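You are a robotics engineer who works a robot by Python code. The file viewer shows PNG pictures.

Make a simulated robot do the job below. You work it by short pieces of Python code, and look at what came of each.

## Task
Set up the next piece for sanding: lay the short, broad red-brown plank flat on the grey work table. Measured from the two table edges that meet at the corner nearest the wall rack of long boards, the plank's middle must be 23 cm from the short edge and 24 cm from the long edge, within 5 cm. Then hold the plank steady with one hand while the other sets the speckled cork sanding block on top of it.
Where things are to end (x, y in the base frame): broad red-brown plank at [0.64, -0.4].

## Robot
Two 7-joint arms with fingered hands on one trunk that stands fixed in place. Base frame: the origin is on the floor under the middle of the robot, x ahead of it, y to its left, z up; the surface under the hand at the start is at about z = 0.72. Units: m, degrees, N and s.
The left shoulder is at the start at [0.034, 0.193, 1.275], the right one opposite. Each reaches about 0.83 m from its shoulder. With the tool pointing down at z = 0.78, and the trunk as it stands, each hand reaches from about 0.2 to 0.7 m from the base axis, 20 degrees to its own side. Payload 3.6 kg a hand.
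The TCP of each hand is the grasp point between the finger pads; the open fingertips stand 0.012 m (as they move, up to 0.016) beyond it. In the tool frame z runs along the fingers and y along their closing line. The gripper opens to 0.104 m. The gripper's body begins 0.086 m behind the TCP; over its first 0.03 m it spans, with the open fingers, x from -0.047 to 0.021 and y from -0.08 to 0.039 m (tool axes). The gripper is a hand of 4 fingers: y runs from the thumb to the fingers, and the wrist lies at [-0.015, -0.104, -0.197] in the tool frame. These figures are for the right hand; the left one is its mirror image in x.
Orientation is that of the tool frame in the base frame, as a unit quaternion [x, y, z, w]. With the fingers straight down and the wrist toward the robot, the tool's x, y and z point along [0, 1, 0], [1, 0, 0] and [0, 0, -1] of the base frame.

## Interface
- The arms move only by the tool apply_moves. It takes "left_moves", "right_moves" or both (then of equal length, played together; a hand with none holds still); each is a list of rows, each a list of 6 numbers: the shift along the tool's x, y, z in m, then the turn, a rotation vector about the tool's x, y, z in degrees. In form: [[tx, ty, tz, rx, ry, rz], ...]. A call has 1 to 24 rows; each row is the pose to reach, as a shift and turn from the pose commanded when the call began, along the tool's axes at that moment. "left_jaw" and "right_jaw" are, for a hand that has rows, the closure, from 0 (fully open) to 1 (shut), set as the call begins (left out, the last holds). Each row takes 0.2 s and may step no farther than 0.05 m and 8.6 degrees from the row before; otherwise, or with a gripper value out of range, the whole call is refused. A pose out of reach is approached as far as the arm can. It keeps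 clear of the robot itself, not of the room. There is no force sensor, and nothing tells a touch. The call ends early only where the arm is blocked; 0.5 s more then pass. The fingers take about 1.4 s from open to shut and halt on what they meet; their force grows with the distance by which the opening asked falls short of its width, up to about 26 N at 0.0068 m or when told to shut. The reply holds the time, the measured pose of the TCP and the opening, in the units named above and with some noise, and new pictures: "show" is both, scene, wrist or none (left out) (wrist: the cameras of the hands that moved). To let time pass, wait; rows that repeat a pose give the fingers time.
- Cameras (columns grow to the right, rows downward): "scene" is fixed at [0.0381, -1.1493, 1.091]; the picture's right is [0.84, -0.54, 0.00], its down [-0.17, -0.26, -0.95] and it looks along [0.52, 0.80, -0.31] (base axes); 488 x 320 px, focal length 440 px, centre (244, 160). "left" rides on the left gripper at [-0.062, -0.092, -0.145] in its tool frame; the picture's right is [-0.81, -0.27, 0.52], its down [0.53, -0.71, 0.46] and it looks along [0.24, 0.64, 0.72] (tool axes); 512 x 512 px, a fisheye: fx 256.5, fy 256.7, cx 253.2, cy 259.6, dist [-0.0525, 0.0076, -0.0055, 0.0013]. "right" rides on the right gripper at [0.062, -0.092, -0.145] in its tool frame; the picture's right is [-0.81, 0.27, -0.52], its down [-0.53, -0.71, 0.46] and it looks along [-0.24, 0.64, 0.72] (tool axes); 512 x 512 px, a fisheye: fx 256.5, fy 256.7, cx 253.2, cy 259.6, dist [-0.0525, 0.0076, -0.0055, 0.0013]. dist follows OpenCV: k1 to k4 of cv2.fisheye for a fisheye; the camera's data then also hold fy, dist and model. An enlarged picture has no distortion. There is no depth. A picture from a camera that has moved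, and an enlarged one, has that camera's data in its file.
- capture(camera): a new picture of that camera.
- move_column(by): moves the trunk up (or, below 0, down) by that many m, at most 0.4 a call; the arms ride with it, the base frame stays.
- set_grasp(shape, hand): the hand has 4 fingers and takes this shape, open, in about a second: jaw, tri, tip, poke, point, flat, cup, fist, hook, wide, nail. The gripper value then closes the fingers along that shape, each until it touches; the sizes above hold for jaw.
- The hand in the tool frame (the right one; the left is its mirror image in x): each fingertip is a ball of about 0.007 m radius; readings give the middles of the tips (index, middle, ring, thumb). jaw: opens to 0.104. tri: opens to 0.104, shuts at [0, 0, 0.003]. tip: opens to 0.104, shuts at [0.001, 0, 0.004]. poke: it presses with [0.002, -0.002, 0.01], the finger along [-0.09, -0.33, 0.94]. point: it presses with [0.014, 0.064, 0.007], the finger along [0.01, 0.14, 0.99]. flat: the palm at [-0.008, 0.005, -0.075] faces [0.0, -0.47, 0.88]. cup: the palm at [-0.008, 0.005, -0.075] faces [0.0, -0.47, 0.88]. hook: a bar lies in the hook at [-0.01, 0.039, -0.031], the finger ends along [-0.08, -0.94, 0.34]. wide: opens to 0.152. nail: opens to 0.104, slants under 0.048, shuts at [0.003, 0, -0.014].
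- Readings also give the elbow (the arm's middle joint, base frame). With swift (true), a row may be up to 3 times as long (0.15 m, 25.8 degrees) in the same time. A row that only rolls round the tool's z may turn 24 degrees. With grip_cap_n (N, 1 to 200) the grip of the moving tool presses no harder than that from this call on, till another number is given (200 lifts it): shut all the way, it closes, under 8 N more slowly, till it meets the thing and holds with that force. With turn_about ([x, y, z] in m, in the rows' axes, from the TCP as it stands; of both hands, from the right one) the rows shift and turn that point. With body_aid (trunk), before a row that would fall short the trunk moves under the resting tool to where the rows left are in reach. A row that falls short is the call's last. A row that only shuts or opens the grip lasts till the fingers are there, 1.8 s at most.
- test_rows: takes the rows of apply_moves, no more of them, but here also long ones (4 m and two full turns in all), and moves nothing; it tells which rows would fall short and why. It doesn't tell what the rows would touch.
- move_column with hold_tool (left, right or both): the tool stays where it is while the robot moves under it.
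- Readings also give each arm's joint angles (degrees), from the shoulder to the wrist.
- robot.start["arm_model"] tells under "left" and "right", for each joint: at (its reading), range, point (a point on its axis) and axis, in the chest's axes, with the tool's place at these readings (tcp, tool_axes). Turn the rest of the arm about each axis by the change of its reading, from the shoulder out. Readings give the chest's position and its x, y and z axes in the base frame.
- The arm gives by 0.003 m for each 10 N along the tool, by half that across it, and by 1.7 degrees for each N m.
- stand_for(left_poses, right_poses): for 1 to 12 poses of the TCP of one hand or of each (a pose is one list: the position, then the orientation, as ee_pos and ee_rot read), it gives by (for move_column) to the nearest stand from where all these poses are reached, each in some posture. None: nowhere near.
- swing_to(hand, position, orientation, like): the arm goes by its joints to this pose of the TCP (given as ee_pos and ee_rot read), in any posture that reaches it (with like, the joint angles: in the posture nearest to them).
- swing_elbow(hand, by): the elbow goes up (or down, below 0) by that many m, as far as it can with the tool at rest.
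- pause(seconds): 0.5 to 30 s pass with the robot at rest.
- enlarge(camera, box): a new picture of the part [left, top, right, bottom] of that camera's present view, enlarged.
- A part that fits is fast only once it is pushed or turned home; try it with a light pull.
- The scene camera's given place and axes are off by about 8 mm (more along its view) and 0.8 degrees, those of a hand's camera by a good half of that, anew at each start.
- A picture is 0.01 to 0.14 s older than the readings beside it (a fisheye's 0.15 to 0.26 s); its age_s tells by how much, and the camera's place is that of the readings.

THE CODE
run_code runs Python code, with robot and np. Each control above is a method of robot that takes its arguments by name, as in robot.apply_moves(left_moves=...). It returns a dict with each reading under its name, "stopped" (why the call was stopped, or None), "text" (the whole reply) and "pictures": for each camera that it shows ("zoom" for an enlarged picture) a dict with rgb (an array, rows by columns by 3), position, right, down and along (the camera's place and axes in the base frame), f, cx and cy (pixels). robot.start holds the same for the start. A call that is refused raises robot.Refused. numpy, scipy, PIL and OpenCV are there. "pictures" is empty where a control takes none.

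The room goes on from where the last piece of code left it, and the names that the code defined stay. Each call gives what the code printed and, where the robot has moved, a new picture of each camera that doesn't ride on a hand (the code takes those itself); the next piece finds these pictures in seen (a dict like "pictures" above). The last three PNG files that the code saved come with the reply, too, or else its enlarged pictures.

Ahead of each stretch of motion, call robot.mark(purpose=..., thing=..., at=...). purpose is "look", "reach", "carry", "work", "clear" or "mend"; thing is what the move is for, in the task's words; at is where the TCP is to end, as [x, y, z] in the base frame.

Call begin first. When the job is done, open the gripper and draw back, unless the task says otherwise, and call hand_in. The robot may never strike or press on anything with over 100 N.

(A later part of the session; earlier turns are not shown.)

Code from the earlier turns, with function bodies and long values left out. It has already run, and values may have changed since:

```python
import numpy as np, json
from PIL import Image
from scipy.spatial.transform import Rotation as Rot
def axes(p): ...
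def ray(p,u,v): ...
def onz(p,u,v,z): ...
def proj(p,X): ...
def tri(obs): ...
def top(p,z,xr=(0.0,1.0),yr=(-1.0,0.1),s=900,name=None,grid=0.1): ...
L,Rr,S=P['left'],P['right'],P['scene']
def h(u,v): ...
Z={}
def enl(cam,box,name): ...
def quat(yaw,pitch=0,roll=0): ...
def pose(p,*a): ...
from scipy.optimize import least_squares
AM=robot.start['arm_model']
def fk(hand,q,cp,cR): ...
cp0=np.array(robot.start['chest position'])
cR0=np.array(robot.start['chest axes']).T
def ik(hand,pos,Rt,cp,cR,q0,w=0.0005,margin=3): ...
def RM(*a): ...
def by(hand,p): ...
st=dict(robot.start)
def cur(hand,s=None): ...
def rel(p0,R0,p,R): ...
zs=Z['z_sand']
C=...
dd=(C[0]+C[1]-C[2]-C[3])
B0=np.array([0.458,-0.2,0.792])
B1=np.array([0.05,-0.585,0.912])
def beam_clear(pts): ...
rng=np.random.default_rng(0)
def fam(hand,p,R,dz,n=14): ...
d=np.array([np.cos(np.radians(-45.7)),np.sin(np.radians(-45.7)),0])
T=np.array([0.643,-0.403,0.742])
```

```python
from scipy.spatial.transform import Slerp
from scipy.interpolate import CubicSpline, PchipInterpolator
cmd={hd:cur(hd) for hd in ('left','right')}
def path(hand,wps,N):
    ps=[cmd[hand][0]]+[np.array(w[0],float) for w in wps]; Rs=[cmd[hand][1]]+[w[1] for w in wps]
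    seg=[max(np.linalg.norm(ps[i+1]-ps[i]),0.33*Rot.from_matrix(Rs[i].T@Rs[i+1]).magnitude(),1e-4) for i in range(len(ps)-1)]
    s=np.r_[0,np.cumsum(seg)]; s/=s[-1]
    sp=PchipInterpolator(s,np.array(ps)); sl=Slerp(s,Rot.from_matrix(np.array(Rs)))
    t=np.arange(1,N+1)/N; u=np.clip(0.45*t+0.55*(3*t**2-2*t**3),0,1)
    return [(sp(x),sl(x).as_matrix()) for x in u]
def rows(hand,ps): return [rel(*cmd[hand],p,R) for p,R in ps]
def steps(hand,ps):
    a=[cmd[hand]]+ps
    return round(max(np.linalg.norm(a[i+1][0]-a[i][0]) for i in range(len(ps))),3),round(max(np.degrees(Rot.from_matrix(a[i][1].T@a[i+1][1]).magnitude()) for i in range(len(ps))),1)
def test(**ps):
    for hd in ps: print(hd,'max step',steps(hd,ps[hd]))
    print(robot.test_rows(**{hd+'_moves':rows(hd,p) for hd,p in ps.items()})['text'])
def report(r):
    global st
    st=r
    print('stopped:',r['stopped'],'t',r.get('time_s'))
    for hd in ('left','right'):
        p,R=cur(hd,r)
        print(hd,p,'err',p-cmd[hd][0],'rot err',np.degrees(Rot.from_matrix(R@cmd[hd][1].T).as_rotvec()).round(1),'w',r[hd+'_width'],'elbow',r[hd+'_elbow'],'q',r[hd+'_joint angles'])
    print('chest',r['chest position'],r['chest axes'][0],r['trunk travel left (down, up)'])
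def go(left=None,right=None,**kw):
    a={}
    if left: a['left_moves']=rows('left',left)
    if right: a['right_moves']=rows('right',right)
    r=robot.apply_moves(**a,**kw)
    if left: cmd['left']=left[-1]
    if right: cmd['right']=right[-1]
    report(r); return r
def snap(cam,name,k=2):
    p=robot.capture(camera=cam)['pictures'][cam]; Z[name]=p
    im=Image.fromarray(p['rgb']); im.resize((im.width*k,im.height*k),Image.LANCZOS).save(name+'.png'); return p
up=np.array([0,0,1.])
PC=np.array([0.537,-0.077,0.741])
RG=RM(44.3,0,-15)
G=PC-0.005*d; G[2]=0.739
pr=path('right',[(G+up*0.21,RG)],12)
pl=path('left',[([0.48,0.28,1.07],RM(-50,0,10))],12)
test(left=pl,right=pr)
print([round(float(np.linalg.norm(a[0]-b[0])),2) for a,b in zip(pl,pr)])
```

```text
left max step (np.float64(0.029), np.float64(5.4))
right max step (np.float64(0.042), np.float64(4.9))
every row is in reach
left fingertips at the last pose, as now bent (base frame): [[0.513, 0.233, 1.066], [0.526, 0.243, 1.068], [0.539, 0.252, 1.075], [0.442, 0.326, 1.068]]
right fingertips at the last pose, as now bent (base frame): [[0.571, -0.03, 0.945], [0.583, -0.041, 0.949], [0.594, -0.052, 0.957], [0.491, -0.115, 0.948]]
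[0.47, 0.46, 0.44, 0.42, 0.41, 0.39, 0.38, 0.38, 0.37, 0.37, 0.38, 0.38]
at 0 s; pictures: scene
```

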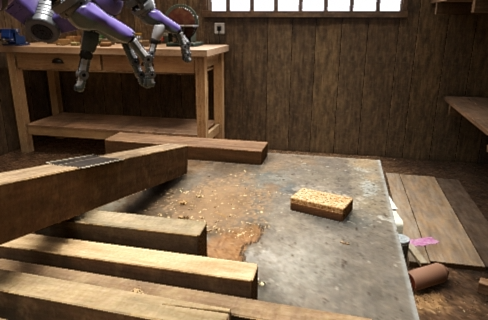

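```python
robot.mark(purpose='reach',thing='broad red-brown plank',at=[float(x) for x in G])
r=robot.set_grasp(shape='wide',hand='right'); print(r['right_width'],r['right_fingertips'])
r=go(left=pl,right=pr,right_jaw=0.12); print(r['right_fingertips'])
snap('right','r1'); snap('left','l1')
```

```text
0.1496 [[0.0065, 0.082, -0.0144], [-0.0114, 0.0805, -0.0107], [-0.0282, 0.0792, -0.0132], [-0.0012, -0.083, -0.0148]]
stopped: None t 3.8
left [0.481 0.279 1.067] err [ 0.001 -0.001 -0.003] rot err [-0.3 -0.4 -0.1] w 0.1039 elbow [0.1479, 0.4673, 1.1795] q [55.3, 64.0, -28.4, 109.1, 79.1, -71.0, -22.1]
right [ 0.535 -0.075  0.954] err [ 0.001 -0.001  0.005] rot err [-0.1 -0.1 -0.1] w 0.1318 elbow [0.2273, -0.3004, 1.0561] q [52.8, 23.8, -40.3, 101.3, 30.3, -75.6, -4.6]
chest [0.0135, -0.0001, 1.2801] [0.9627, 0.0001, -0.2705] [-0.498, 0.038]
[[0.0061, 0.0735, -0.0062], [-0.0113, 0.0736, -0.0064], [-0.0276, 0.074, -0.0089], [0.0003, -0.0746, -0.007]]
at 4 s; pictures: scene, r1.png, l1.png
```

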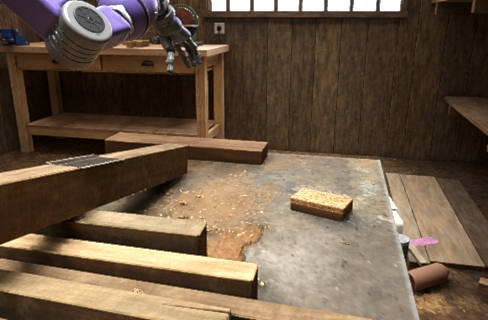

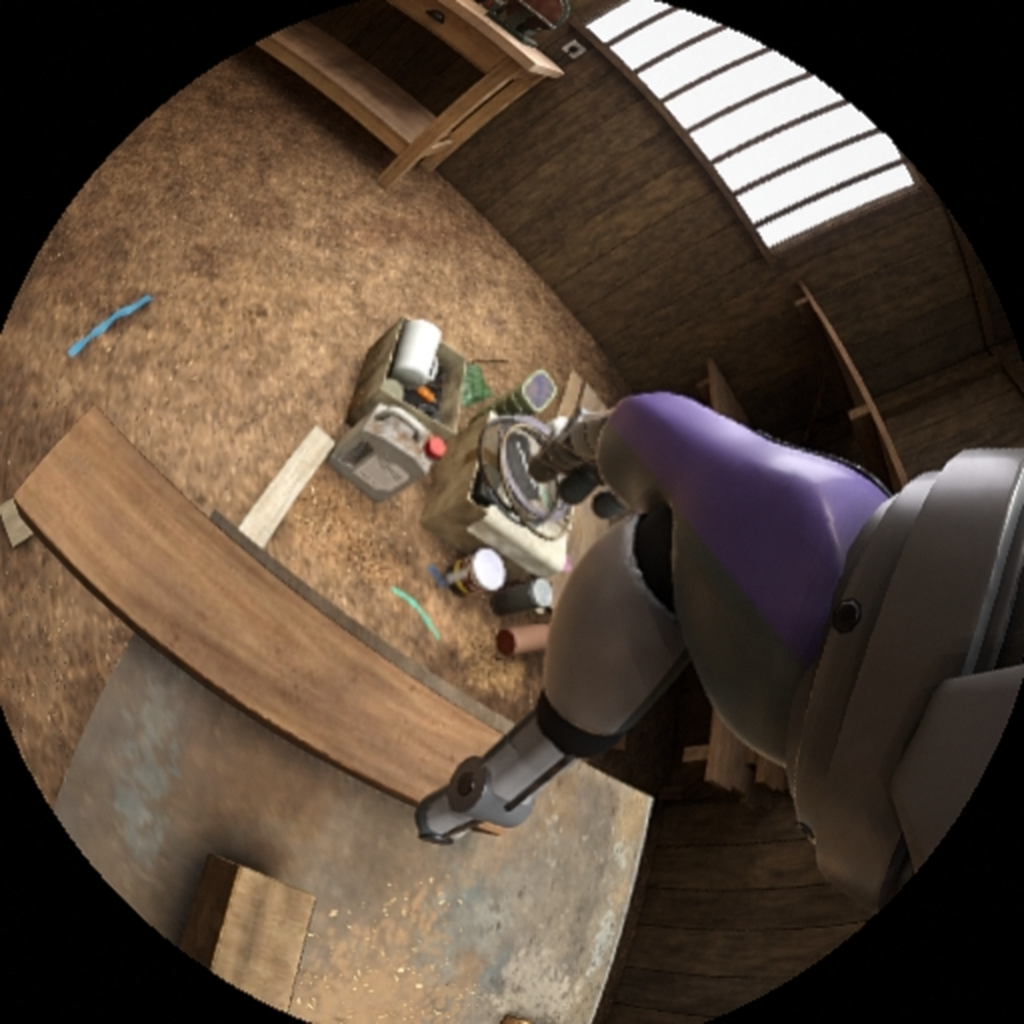

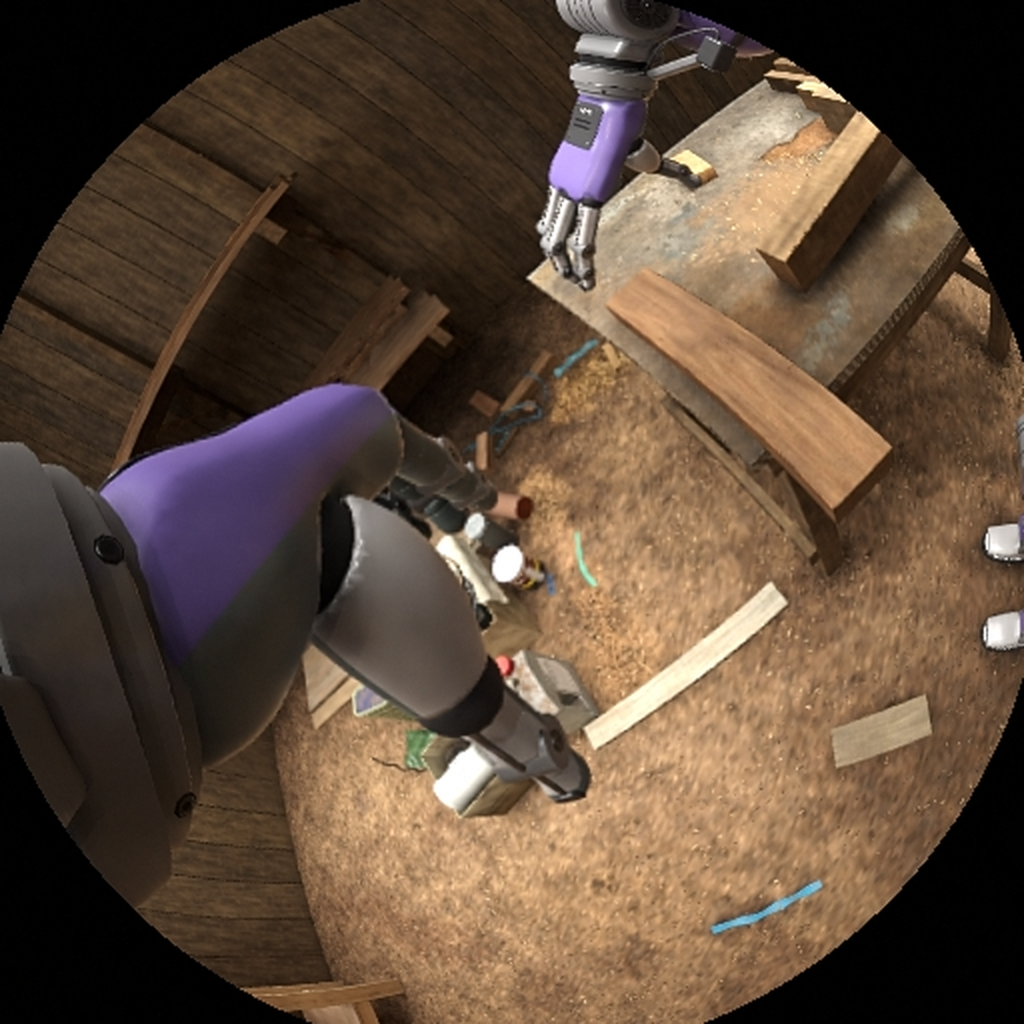

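```python
r1,l1=Z['r1'],Z['l1']
print('near-left',tri([(r1,*h(95,406)),(l1,*h(835,511)),(Z['z_pnear'],25,216)]))
print('near-right',tri([(r1,*h(14,495)),(l1,*h(892,448)),(Z['z_pnear'],125,297)]))
print('far-left',tri([(l1,*h(607,304)),(Z['z_pfar'],106,224)]))
print('far-right',tri([(l1,*h(645,267)),(Z['z_pfar'],302,216)]))
print('table corner near',tri([(r1,*h(214,510)),(L,*h(668,756))]))
print('table corner far',tri([(r1,*h(654,797)),(L,*h(774,236)),(l1,*h(528,277))]))
print('beam',tri([(r1,*h(316,897)),(l1,*h(758,252)),(L,*h(984,571))]),tri([(r1,*h(240,867)),(l1,*h(785,263)),(L,*h(972,648))]))
a=top(r1,0.762,(0.3,0.8),(-0.35,0.2),1200); b=top(L,0.762,(0.3,0.8),(-0.35,0.2),1200)
Image.fromarray(np.hstack([a,b])).save('cmp.png')
```

```text
near-left (array([0.412, 0.114, 0.756]), [array([ 0. , -1.7]), array([0.1, 0.2]), array([ 2. , -1.2])])
near-right (array([0.35 , 0.053, 0.758]), [array([-0. , -0.6]), array([ 0.3, -0. ]), array([ 0.2, -1.4])])
far-left (array([ 0.715, -0.201,  0.774]), [array([-0.3, -0. ]), array([0.9, 0.9])])
far-right (array([ 0.656, -0.26 ,  0.773]), [array([ 0.4, -0. ]), array([-2.2, -1.6])])
table corner near (array([0.515, 0.049, 0.703]), [array([0.1, 0.1]), array([-0. ,  0.1])])
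table corner far (array([ 0.955, -0.396,  0.732]), [array([ 1.4, -0.7]), array([ 0.8, -0.3]), array([0.8, 0.7])])
beam (array([ 0.479, -0.224,  0.781]), [array([ 0.3, -0.3]), array([0.2, 0. ]), array([ 0.1, -0.2])]) (array([ 0.442, -0.18 ,  0.791]), [array([ 1.3, -1.8]), array([0.4, 0.3]), array([1.9, 0. ])])
at 4 s; pictures: cmp.png
```

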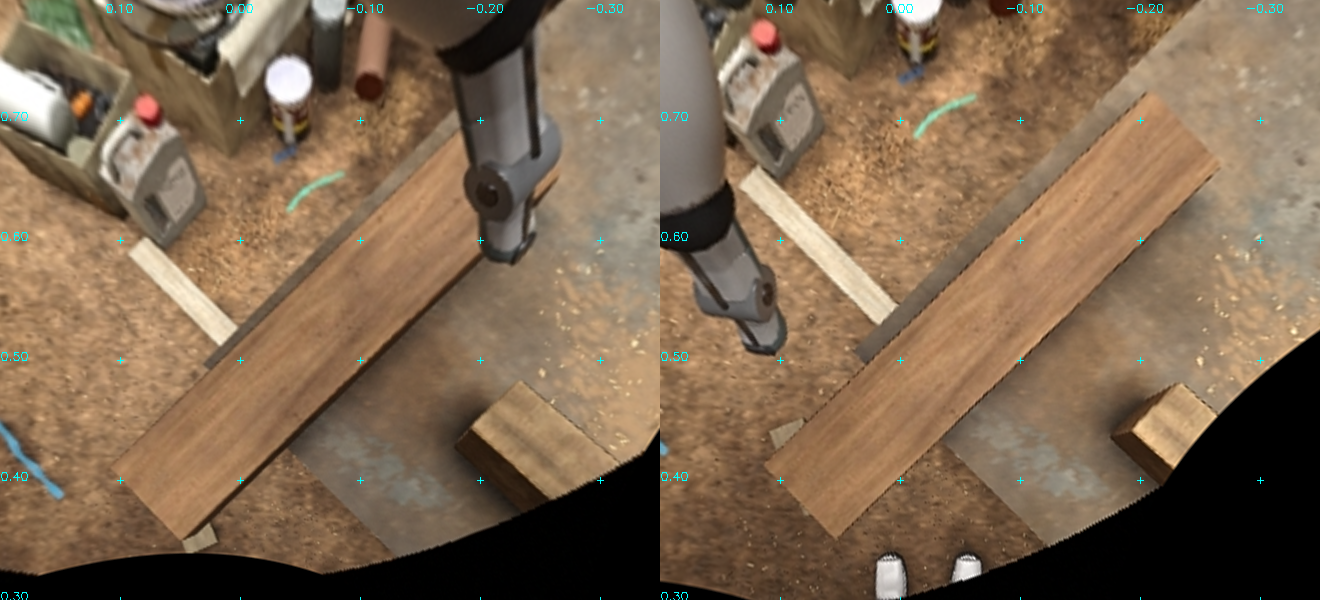

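```python
OBS={
 'pNL':[('r',r1,*h(95,406)),('l',l1,*h(835,511)),('l',Z['z_pnear'],25,216),('r',Rr,*h(55,303)),('s',Z['z_beam'],62,89)],
 'pNR':[('r',r1,*h(14,495)),('l',l1,*h(892,448)),('l',Z['z_pnear'],125,297),('r',Rr,*h(42,362)),('s',Z['z_beam'],25,108)],
 'pFL':[('l',l1,*h(607,304)),('l',Z['z_pfar'],106,224),('r',Z['z_beamR'],414,154),('s',Z['z_beam'],443,114)],
 'pFR':[('l',l1,*h(645,267)),('l',Z['z_pfar'],302,216),('r',Z['z_beamR'],446,233),('s',Z['z_beam'],428,138)],
 'tFRb':[('r',Z['z_beamR'],428,263),('s',Z['z_beam'],427,173)],
 'tN':[('r',r1,*h(214,510)),('l',L,*h(668,756))],
 'tF':[('r',r1,*h(654,797)),('l',L,*h(774,236)),('l',l1,*h(528,277)),('r',Rr,*h(558,327)),('s',S,*h(761,320))],
 'tB':[('r',r1,*h(210,852)),('l',L,*h(962,670)),('l',l1,*h(803,289)),('r',Z['z_beamR'],179,375)],
 'bR':[('r',r1,*h(316,897)),('l',l1,*h(758,252)),('l',L,*h(984,571)),('r',Z['z_beamR'],284,290),('s',Z['z_beam'],238,122)],
 'bL':[('r',r1,*h(240,867)),('l',l1,*h(785,263)),('l',L,*h(972,648)),('r',Z['z_beamR'],190,286),('s',Z['z_beam'],188,118)],
 'f1':[('l',L,*h(435,863)),('r',r1,*h(150,298)),('l',l1,*h(714,931))],
 'f2':[('l',L,*h(514,919)),('r',r1,*h(71,353)),('l',l1,*h(820,884))],
 'f3':[('l',L,*h(661,470)),('r',r1,*h(438,637)),('l',l1,*h(577,535))],
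 'f4':[('l',L,*h(632,528)),('r',r1,*h(393,589)),('l',l1,*h(594,585))],
 'w1':[('l',L,*h(511,631)),('r',r1,*h(334,441)),('l',l1,*h(584,727))],
 'w2':[('l',L,*h(501,656)),('r',r1,*h(317,426)),('l',l1,*h(595,749))],
 'cap':[('l',L,*h(484,534)),('r',r1,*h(436,447)),('r',Rr,*h(262,276))],
 'lid':[('l',L,*h(581,441)),('r',r1,*h(488,569)),('l',l1,*h(507,565))],
 's1':[('s',zs,165,114),('r',Rr,*h(525,972))],
}
CAL={c:np.zeros(6) for c in 'lrs'}
def fix(p,c,e=None):
    e=CAL[c] if e is None else e
    A=axes(p); A2=Rot.from_rotvec(e[3:]).as_matrix().T@A
    q=dict(p); q['position']=np.array(p['position'])+A.T@e[:3]; q['right'],q['down'],q['along']=A2
    return q
def bundle():
    names=list(OBS); X0=np.array([tri([o[1:] for o in OBS[k]])[0] for k in names])
    def f(v):
        E={c:v[6*i:6*i+6] for i,c in enumerate('lrs')}; zt,zp=v[18:20]; X=v[20:].reshape(-1,3); res=[]
        for k,x in zip(names,X):
            for c,p,u,w in OBS[k]:
                q=fix(p,c,E[c]); dv=x-q['position']; dv/=np.linalg.norm(dv)
                res+=list((dv-ray(q,u,w))/(0.0015 if c=='s' else 0.003))
            if k[0]=='p': res.append((x[2]-zp)/0.0005)
            if k[0]=='t': res.append((x[2]-zt)/0.001)
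            if k[0]=='f': res.append((x[2]-0.004)/0.006)
        for c in 'lrs':
            s=1 if c=='s' else 0.55
            res+=list(E[c][:3]/(0.006*s))+list(E[c][3:]/(np.radians(0.6)*s))
        return np.array(res)
    s=least_squares(f,np.r_[np.zeros(18),0.72,0.762,X0.ravel()],loss='soft_l1',x_scale=0.01,max_nfev=25)
    for i,c in enumerate('lrs'): CAL[c]=s.x[6*i:6*i+6]; print(c,CAL[c][:3]*1000,np.degrees(CAL[c][3:]))
    print('table',s.x[18],'plank top',s.x[19],'rms',np.sqrt(np.mean(s.fun**2)))
    return dict(zip(names,s.x[20:].reshape(-1,3)))
W=bundle()
for k in W: print(k,W[k])
print('plank middle',np.mean([W[k] for k in ('pNL','pNR','pFL','pFR')],0))
```

```text
l [-0.689  0.293  1.115] [-0.21   0.338  0.27 ]
r [ 0.497 -1.729 -1.732] [0.107 0.07  0.349]
s [ 4.543  3.799 -2.449] [-0.152 -0.246 -0.414]
table 0.7215057573352754 plank top 0.7573067978539129 rms 0.5342495054539161
pNL [0.41  0.117 0.757]
pNR [0.349 0.056 0.757]
pFL [ 0.723 -0.208  0.758]
pFR [ 0.66  -0.269  0.757]
tFRb [ 0.659 -0.269  0.721]
tN [0.51  0.046 0.722]
tF [ 0.96  -0.401  0.722]
tB [ 0.432 -0.19   0.722]
bR [ 0.476 -0.218  0.789]
bL [ 0.441 -0.18   0.788]
f1 [0.564 0.872 0.003]
f2 [0.356 0.689 0.003]
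f3 [ 1.274 -0.119  0.004]
f4 [1.172 0.031 0.004]
w1 [1.074 0.426 0.039]
w2 [1.033 0.477 0.028]
cap [1.22  0.322 0.245]
lid [1.414 0.021 0.121]
s1 [ 0.124 -0.484  0.883]
plank middle [ 0.535 -0.076  0.757]
at 4 s; pictures: none, as the robot has not moved
```

```python
r=robot.move_column(by=-0.1)
for hd in cmd: cmd[hd]=(cmd[hd][0]-0.1*up,cmd[hd][1])
report(r)
snap('right','r2')
```

```text
stopped: None t 5.6
left [0.48  0.28  0.971] err [-0.     0.     0.001] rot err [0.1 0.  0. ] w 0.1039 elbow [0.1595, 0.4753, 1.0661] q [58.0, 66.9, -16.8, 117.4, 79.9, -73.8, -19.0]
right [ 0.534 -0.074  0.852] err [ 0.    -0.001  0.003] rot err [-0.3 -0.2 -0. ] w 0.1318 elbow [0.2415, -0.2998, 0.9257] q [58.8, 23.4, -35.9, 111.1, 26.9, -81.6, -4.8]
chest [0.0527, 0.0003, 1.1764] [0.8805, 0.0001, -0.474] [-0.398, 0.138]
at 6 s; pictures: scene, r2.png
```

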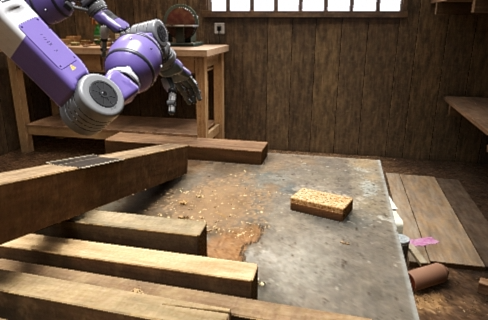

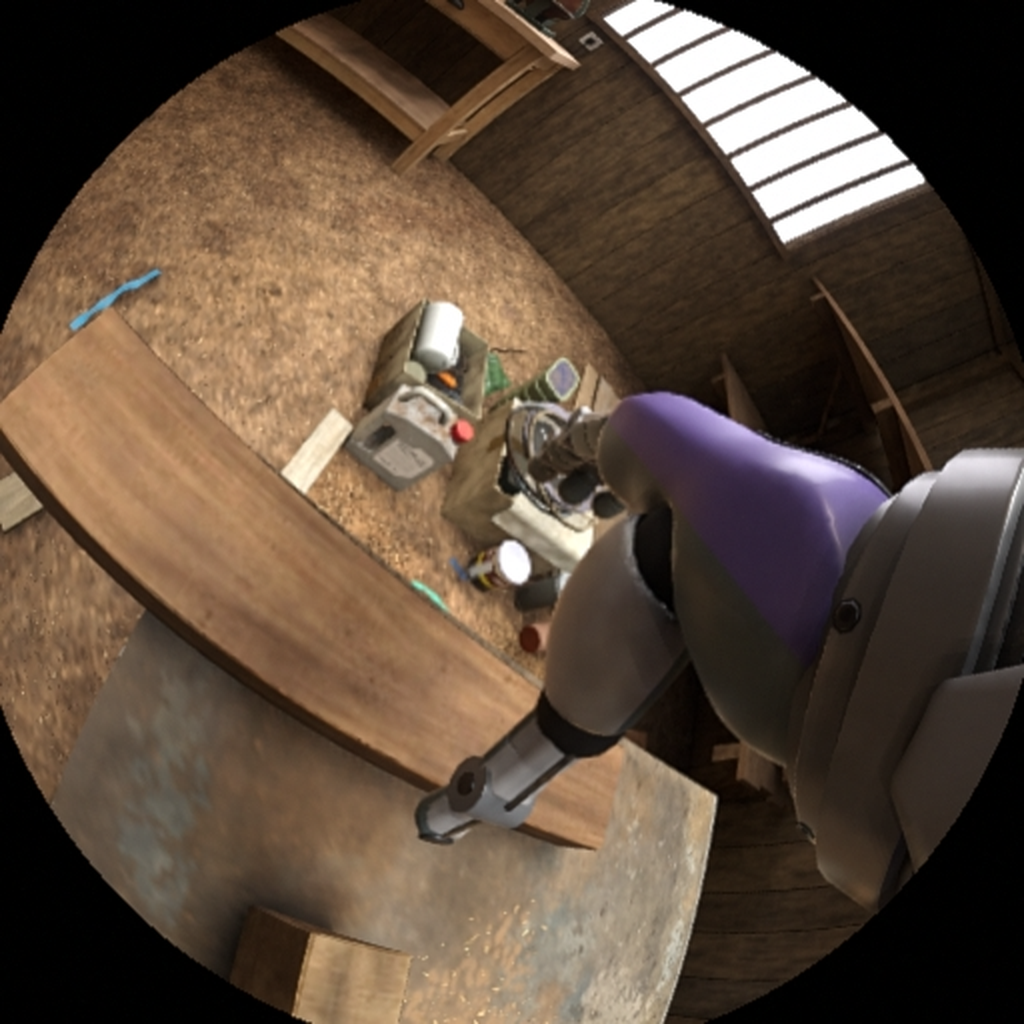

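```python
def chest(s=None):
    s=s or st
    return np.array(s['chest position']),np.array(s['chest axes']).T
B0=np.array([0.458,-0.2,0.789]);B1=np.array([0.05,-0.585,0.907])
def sim(hand,ps,q=None,ch=None,every=2):
    cp,cR=ch or chest(); q=np.array(st[hand+'_joint angles']) if q is None else q
    for i,(p,R) in enumerate(ps):
        q,e,ea,pts=ik(hand,p,R,cp,cR,q,margin=1)
        if i%every==0 or i==len(ps)-1: print(i,p,'e %.3f'%e,np.round(q),'elbow',pts[3],'clear %.3f'%beam_clear(pts))
    return q
print(fk('right',st['right_joint angles'],*chest())[0],fk('right',st['right_joint angles'],*chest())[2][[1,3]])
r2=fix(Z['r2'],'r')
print([onz(r2,*h(*uv),0.757) for uv in ((111,308),(0,408),(599,848),(626,738))])
d=np.array([np.cos(np.radians(-46)),np.sin(np.radians(-46)),0]); n=np.array([-d[1],d[0],0])
RG=RM(44,0,-15)
PC=np.array([0.5355,-0.076,0.739]); G=PC-0.005*d
T=np.array([0.644,-0.404,0.739]); TG=T-0.005*d
q=sim('right',path('right',[(G,RG)],6))
q=sim('right',path('right',[(G+0.14*up,RG),(TG+0.14*up,RG),(TG,RG)],20),q)
```

```text
[ 0.532 -0.074  0.851] [[ 0.07  -0.192  1.167]
 [ 0.239 -0.3    0.926]]
[array([0.41 , 0.112, 0.757]), array([0.353, 0.056, 0.757]), array([ 0.658, -0.268,  0.757]), array([ 0.728, -0.204,  0.757])]
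0 [ 0.533 -0.073  0.836] e 0.000 [ 58.  23. -36. 110.  26. -79.  -5.] elbow [ 0.234 -0.3    0.922] clear 0.116
2 [ 0.533 -0.073  0.794] e 0.000 [ 54.  23. -38. 105.  23. -72.  -6.] elbow [ 0.218 -0.299  0.912] clear 0.116
4 [ 0.532 -0.073  0.752] e 0.000 [ 51.  23. -39. 100.  21. -65.  -7.] elbow [ 0.206 -0.295  0.904] clear 0.121
5 [ 0.532 -0.072  0.739] e 0.000 [ 50.  22. -39.  98.  20. -63.  -7.] elbow [ 0.203 -0.293  0.902] clear 0.122
0 [ 0.533 -0.073  0.866] e 0.000 [ 60.  23. -36. 112.  28. -84.  -4.] elbow [ 0.247 -0.299  0.931] clear 0.118
2 [ 0.533 -0.076  0.879] e 0.000 [ 62.  23. -35. 113.  29. -86.  -4.] elbow [ 0.251 -0.301  0.935] clear 0.120
4 [ 0.544 -0.109  0.879] e 0.000 [ 61.  27. -31. 111.  33. -84.  -7.] elbow [ 0.246 -0.321  0.941] clear 0.116
6 [ 0.567 -0.178  0.879] e 0.000 [ 61.  34. -25. 106.  42. -79. -16.] elbow [ 0.236 -0.355  0.956] clear 0.116
8 [ 0.597 -0.268  0.879] e 0.000 [ 62.  39. -20.  94.  52. -74. -30.] elbow [ 0.232 -0.383  0.978] clear 0.127
10 [ 0.624 -0.351  0.879] e 0.000 [ 68.  42. -17.  77.  60. -72. -45.] elbow [ 0.243 -0.394  1.001] clear 0.148
12 [ 0.639 -0.397  0.879] e 0.000 [ 73.  42. -16.  64.  63. -71. -56.] elbow [ 0.259 -0.394  1.018] clear 0.167
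14 [ 0.641 -0.4    0.864] e 0.000 [ 73.  41. -16.  62.  63. -69. -58.] elbow [ 0.259 -0.391  1.015] clear 0.164
16 [ 0.641 -0.4    0.809] e 0.000 [ 70.  38. -16.  55.  63. -63. -64.] elbow [ 0.259 -0.379  1.   ] clear 0.151
18 [ 0.641 -0.4    0.757] e 0.000 [ 70.  35. -16.  46.  64. -57. -72.] elbow [ 0.266 -0.363  0.991] clear 0.145
19 [ 0.641 -0.4    0.739] e 0.000 [ 71.  33. -16.  41.  65. -55. -76.] elbow [ 0.271 -0.355  0.99 ] clear 0.145
at 6 s; pictures: none, as the robot has not moved
```

```python
r=go(right=path('right',[(G,RG)],6))
if r['stopped'] is None and np.linalg.norm(cur('right')[0]-G)<0.006:
    r=go(right=[(G,RG)],right_jaw=1.0); print(r['right_fingertips'])
snap('right','r3'); snap('left','l3')
```

```text
stopped: None t 7.2
left [0.48  0.28  0.971] err [-0.    -0.     0.001] rot err [0.1 0.  0. ] w 0.1039 elbow [0.1595, 0.4753, 1.0661] q [57.9, 66.9, -16.9, 117.3, 79.8, -73.8, -19.0]
right [ 0.53  -0.072  0.74 ] err [-0.002  0.     0.001] rot err [-0.2 -0.1  0.4] w 0.1318 elbow [0.2013, -0.2938, 0.8991] q [50.3, 22.4, -39.4, 99.3, 20.4, -63.8, -7.2]
chest [0.0527, 0.0004, 1.1764] [0.8805, 0.0, -0.4741] [-0.398, 0.138]
stopped: None t 9.4
left [0.48 0.28 0.97] err [-0.  0.  0.] rot err [0.1 0.1 0. ] w 0.1039 elbow [0.1595, 0.4753, 1.0661] q [57.9, 66.9, -16.9, 117.3, 79.8, -73.7, -19.0]
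right [ 0.532 -0.069  0.742] err [-0.     0.003  0.003] rot err [-0.1 -0.2  0. ] w 0.0938 elbow [0.2053, -0.2934, 0.9007] q [50.3, 22.2, -39.3, 99.4, 20.0, -63.9, -6.8]
chest [0.0528, 0.0007, 1.1764] [0.8805, -0.0001, -0.4741] [-0.398, 0.138]
[[0.006, 0.0582, 0.003], [-0.0112, 0.0488, 0.0038], [-0.0276, 0.0478, 0.0001], [-0.0001, -0.0571, 0.0019]]
at 9 s; pictures: scene, r3.png, l3.png
```

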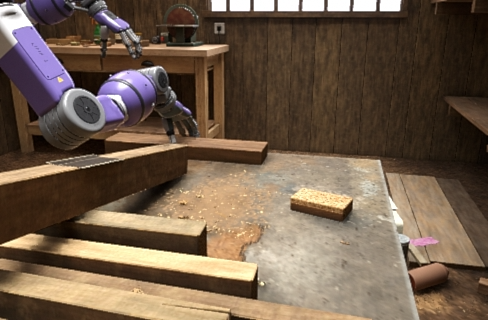

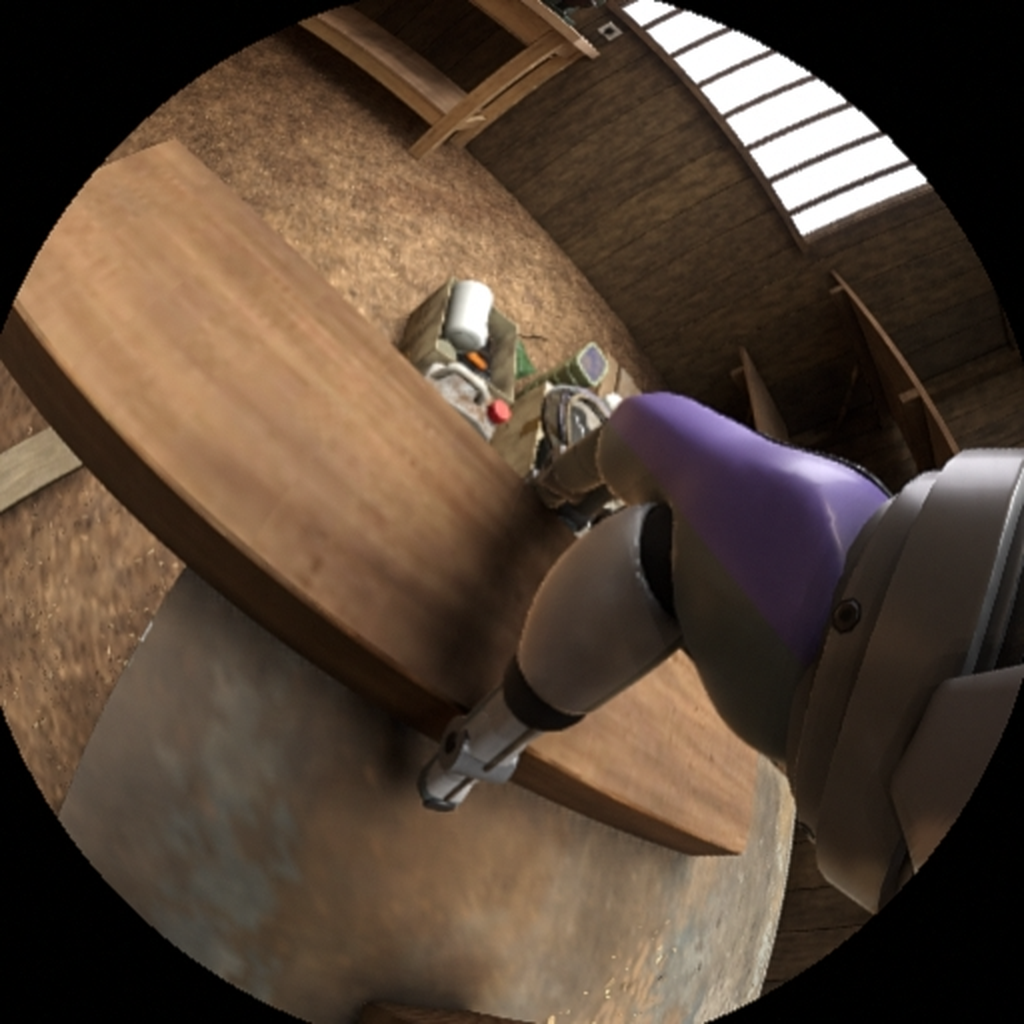

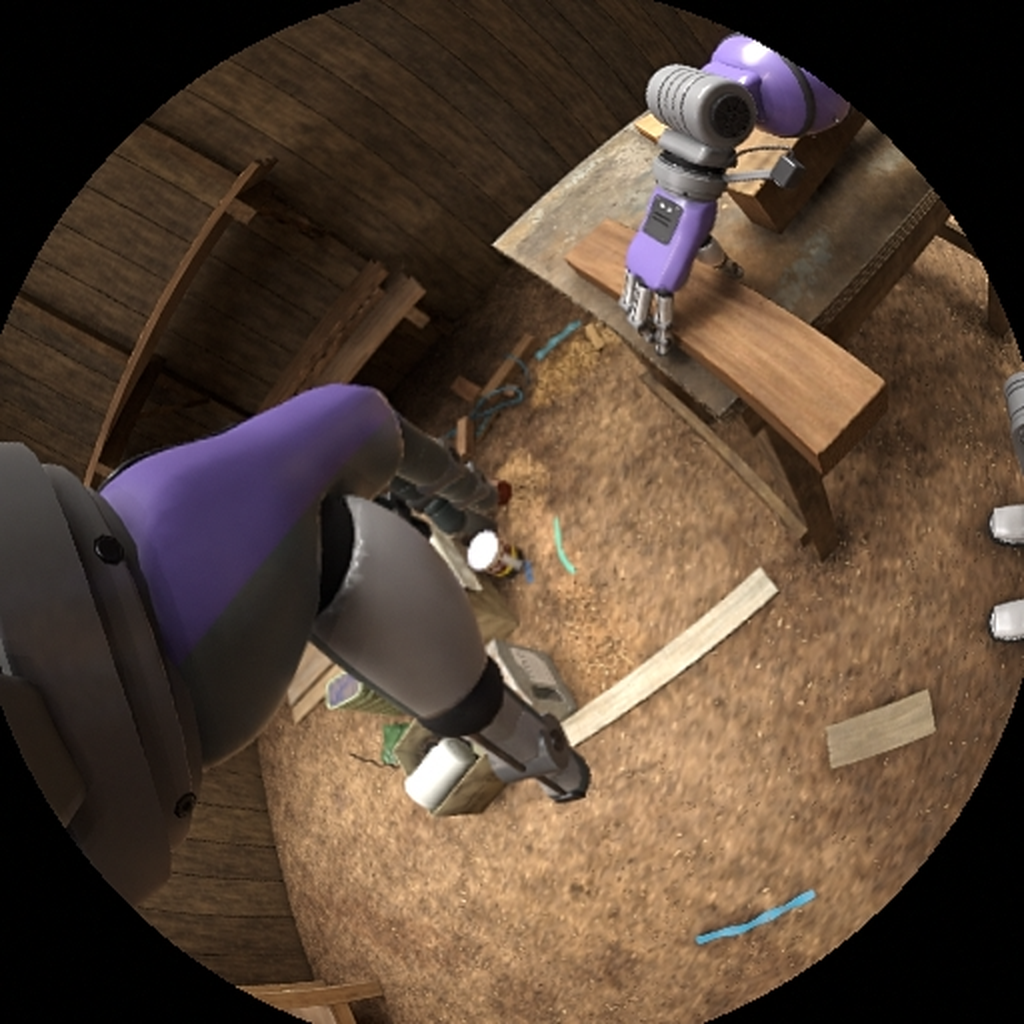

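```python
enl('right',[180,320,290,430],'z_th')
enl('left',[295,100,395,200],'z_fi')
enl('scene',[140,95,230,155],'z_sc')
```

```text
z_th (512, 512, 3) {'position': array([ 0.397, -0.065,  0.866]), 'right': array([ 0.645, -0.275,  0.713]), 'down': array([-0.071, -0.951, -0.302]), 'along': array([ 0.761,  0.144, -0.633]), 'f': 848.9, 'cx': 335.0, 'cy': -204.5, 'age_s': 0.201}
z_fi (512, 512, 3) {'position': array([0.357, 0.295, 1.102]), 'right': array([-0.72 , -0.243, -0.65 ]), 'down': array([ 0.004,  0.935, -0.355]), 'along': array([ 0.694, -0.258, -0.672]), 'f': 806.6, 'cx': -125.8, 'cy': 705.1, 'age_s': 0.168}
z_sc (320, 488, 3) {'position': array([ 0.038, -1.149,  1.091]), 'right': array([ 0.84 , -0.542,  0.   ]), 'down': array([-0.168, -0.26 , -0.951]), 'along': array([ 0.516,  0.799, -0.309]), 'f': 2344.5, 'cx': 558.7, 'cy': 346.7, 'age_s': 0.044}
at 9 s; pictures: z_th.png, z_fi.png, z_sc.png
```

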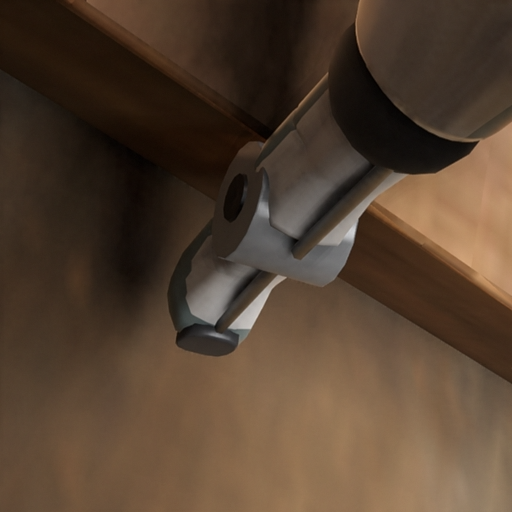

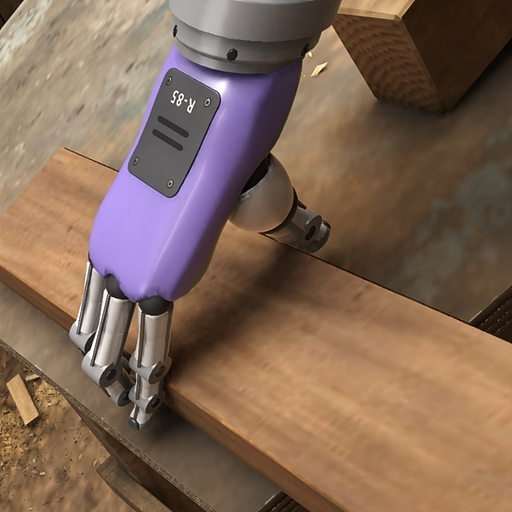

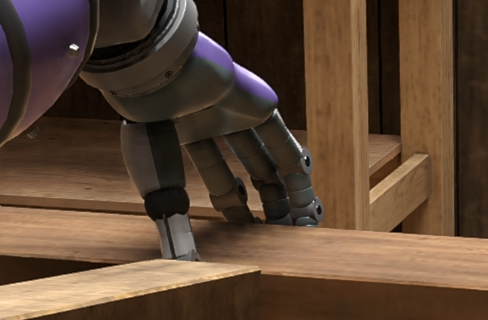

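```python
def intool(p,u,v,xt,hand='right'):
    p0,R0=cur(hand); o=R0.T@(p['position']-p0); dv=R0.T@ray(p,u,v)
    return o+dv*(xt-o[0])/dv[0]
zt=fix(Z['z_th'],'r')
print('joint disc',intool(zt,235,196,0.010),'tip',intool(zt,205,305,0.0),'joint mid',intool(zt,285,215,0),'collar',intool(zt,405,100,0))
print('plank top edge',intool(zt,200,95,0.012),intool(zt,262,138,0.005),intool(zt,380,205,-0.02))
r3=fix(Z['r3'],'r')
p0,R0=cur('right')
for uv in ((173,140),(741,852),(755,765),(14,300),(300,575),(380,660)):
    X=onz(r3,*h(*uv),0.757); print(X,'d,n rel TCP',(X-p0)@d,(X-p0)@n)
```

```text
joint disc [ 0.01  -0.057 -0.017] tip [ 0.    -0.068  0.006] joint mid [ 0.    -0.056 -0.014] collar [ 0.    -0.042 -0.043]
plank top edge [ 0.012 -0.035  0.013] [ 0.005 -0.044 -0.007] [-0.02  -0.046 -0.009]
[0.41  0.115 0.757] d,n rel TCP -0.21704619297541103 0.04020506696532564
[ 0.659 -0.27   0.757] d,n rel TCP 0.23282765345344206 -0.04779341243918931
[ 0.711 -0.229  0.757] d,n rel TCP 0.23934588201333884 0.017448783643261436
[0.371 0.032 0.757] d,n rel TCP -0.18430804756663643 -0.046070923411727666
[ 0.45  -0.046  0.757] d,n rel TCP -0.07361217041216023 -0.04266630114843675
[ 0.466 -0.07   0.757] d,n rel TCP -0.04473594445530266 -0.04819713022908536
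at 9 s; pictures: none, as the robot has not moved
```

```python
robot.mark(purpose='carry',thing='broad red-brown plank',at=[float(x) for x in TG])
r=go(right=path('right',[(G+0.035*up,RG)],5)); print(r['right_fingertips'])
snap('right','r4'); snap('left','l4'); enl('scene',[95,105,285,185],'z_s4')
```

```text
stopped: None t 11.7
left [0.479 0.28  0.971] err [-0.001  0.     0.   ] rot err [0.1 0.  0. ] w 0.1039 elbow [0.1581, 0.4777, 1.066] q [57.7, 67.0, -16.8, 117.4, 79.9, -73.6, -19.0]
right [ 0.531 -0.073  0.774] err [-0.001 -0.001  0.   ] rot err [ 0.  -0.3 -0.2] w 0.0028 elbow [0.2105, -0.2959, 0.9045] q [52.2, 22.9, -38.1, 103.8, 21.7, -69.4, -6.1]
chest [0.0525, 0.0005, 1.1764] [0.8806, 0.0, -0.4739] [-0.398, 0.138]
[[0.0057, 0.0123, 0.0034], [-0.0115, 0.005, 0.0031], [-0.0267, 0.0301, 0.0003], [-0.0002, -0.01, 0.0033]]
z_s4 (320, 488, 3) {'position': array([ 0.038, -1.149,  1.091]), 'right': array([ 0.84 , -0.542,  0.   ]), 'down': array([-0.168, -0.26 , -0.951]), 'along': array([ 0.516,  0.799, -0.309]), 'f': 1129.1, 'cx': 382.7, 'cy': 198.5, 'age_s': 0.027}
at 12 s; pictures: scene, r4.png, l4.png, z_s4.png
```

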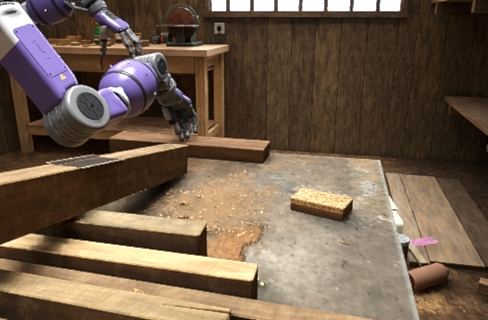

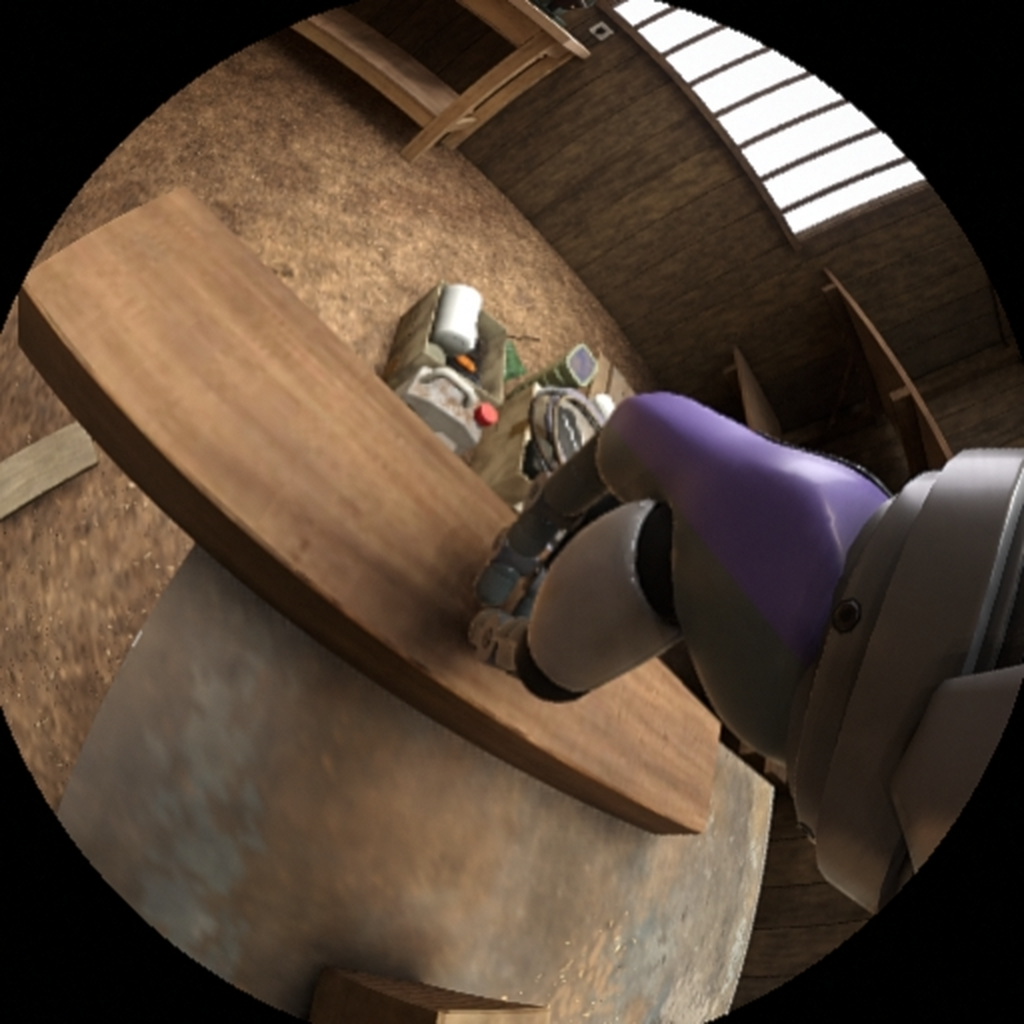

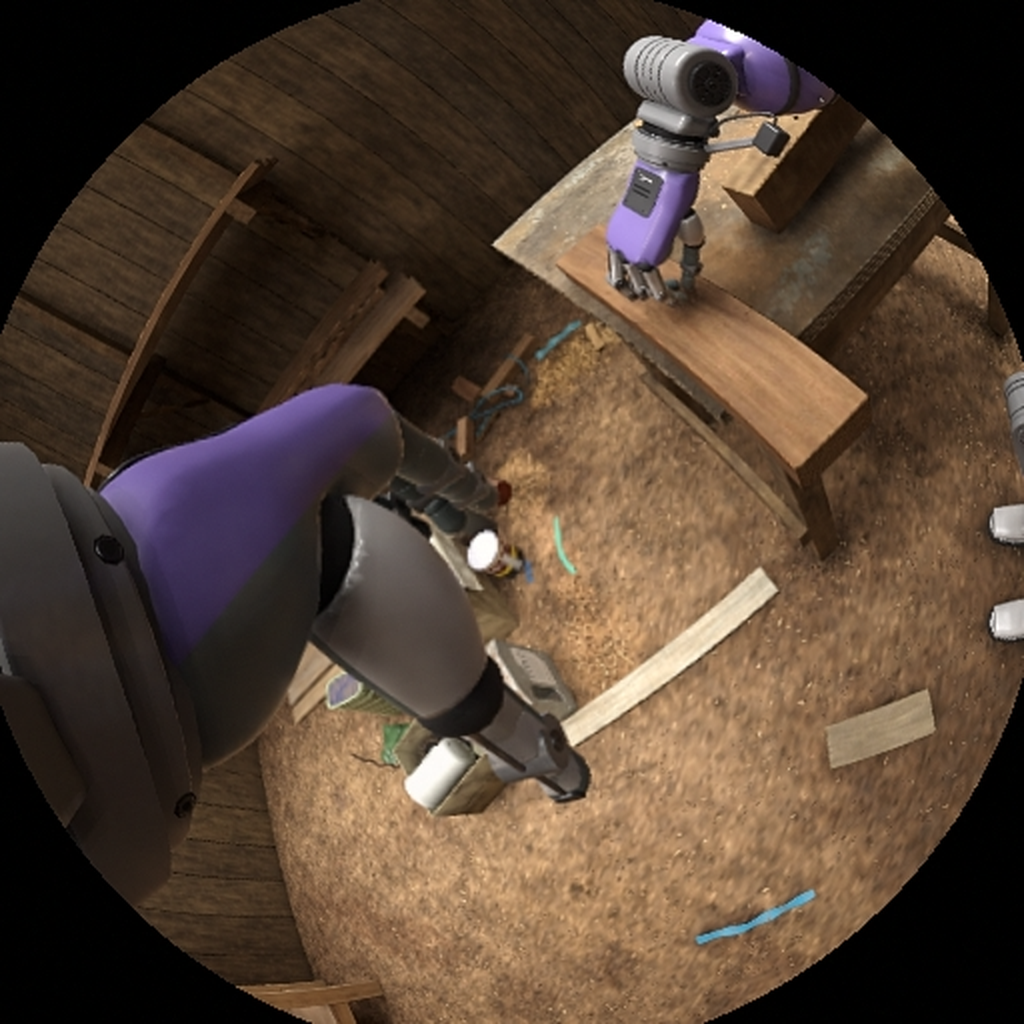

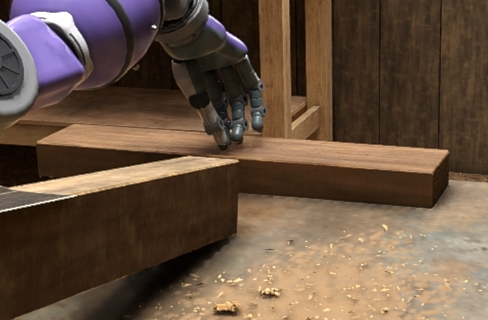

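```python
r4,l4=fix(Z['r4'],'r'),fix(Z['l4'],'l')
C=np.array([onz(l4,*h(867,397),0.757),onz(l4,*h(797,471),0.757),onz(l4,*h(556,263),0.757),onz(l4,*h(600,225),0.757)])
print('left cam',C,C.mean(0))
C2=np.array([onz(r4,*h(22,280),0.757),onz(r4,*h(181,188),0.757),onz(r4,*h(721,724),0.757),onz(r4,*h(704,832),0.757)])
print('right cam',C2,C2.mean(0))
for c in (C,C2):
    dd=c[2]+c[3]-c[0]-c[1]; print(np.degrees(np.arctan2(dd[1],dd[0])), 'n from table edge',(c.mean(0)-W['tN'])@n)
pg=np.array([0.532,-0.069,0.742])
def it(p,u,v,xt):
    o=RG.T@(p['position']-pg); dv=RG.T@ray(p,u,v); return o+dv*(xt-o[0])/dv[0]
zf=fix(Z['z_fi'],'l')
print('index knuckle',it(zf,153,305,0.010),'PIP',it(zf,165,368,0.016),'DIP',it(zf,154,403,0.014),'tip',it(zf,140,419,0.006))
print('middle knuckle',it(zf,116,288,-0.01),'PIP',it(zf,109,379,-0.003),'DIP',it(zf,122,397,-0.003))
print('thumb disc',it(zf,314,228,0.010))
for tip in ([0.006,0.0582,0.003],[-0.0112,0.0488,0.0038],[-0.0276,0.0478,0.0001],[0,-0.0571,0.0019]): print(proj(zf,pg+RG@tip),proj(zt,pg+RG@tip))
enl('left',[290,95,380,185],'z_fi2')
enl('left',[170,170,310,410],'z_lh')
```

```text
left cam [[ 0.367  0.069  0.757]
 [ 0.428  0.129  0.757]
 [ 0.739 -0.207  0.757]
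 [ 0.674 -0.261  0.757]] [ 0.552 -0.068  0.757]
right cam [[ 0.364  0.066  0.757]
 [ 0.425  0.125  0.757]
 [ 0.74  -0.207  0.757]
 [ 0.675 -0.264  0.757]] [ 0.551 -0.07   0.757]
-47.14830953400292 n from table edge -0.048795170984433395
-46.61734619832015 n from table edge -0.05115878506891576
index knuckle [ 0.01   0.03  -0.072] PIP [ 0.016  0.039 -0.031] DIP [ 0.014  0.052 -0.01 ] tip [0.006 0.061 0.005]
middle knuckle [-0.01   0.035 -0.077] PIP [-0.003  0.062 -0.034] DIP [-0.003  0.061 -0.012]
thumb disc [ 0.01  -0.058 -0.017]
[142.467 413.664] [ 367.692 -240.676]
[136.735 385.712] [ 410.52  -178.231]
[118.922 366.298] [ 467.979 -148.576]
[302.04  243.926] [236.473 232.497]
z_fi2 (512, 512, 3) {'position': array([0.356, 0.295, 1.102]), 'right': array([-0.72 , -0.243, -0.65 ]), 'down': array([ 0.005,  0.935, -0.355]), 'along': array([ 0.694, -0.258, -0.672]), 'f': 885.1, 'cx': -111.0, 'cy': 779.9, 'age_s': 0.184}
z_lh (512, 512, 3) {'position': array([0.356, 0.295, 1.102]), 'right': array([-0.72 , -0.243, -0.65 ]), 'down': array([ 0.005,  0.935, -0.355]), 'along': array([ 0.694, -0.258, -0.672]), 'f': 465.9, 'cx': 286.9, 'cy': 178.4, 'age_s': 0.184}
at 12 s; pictures: z_fi2.png, z_lh.png
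```

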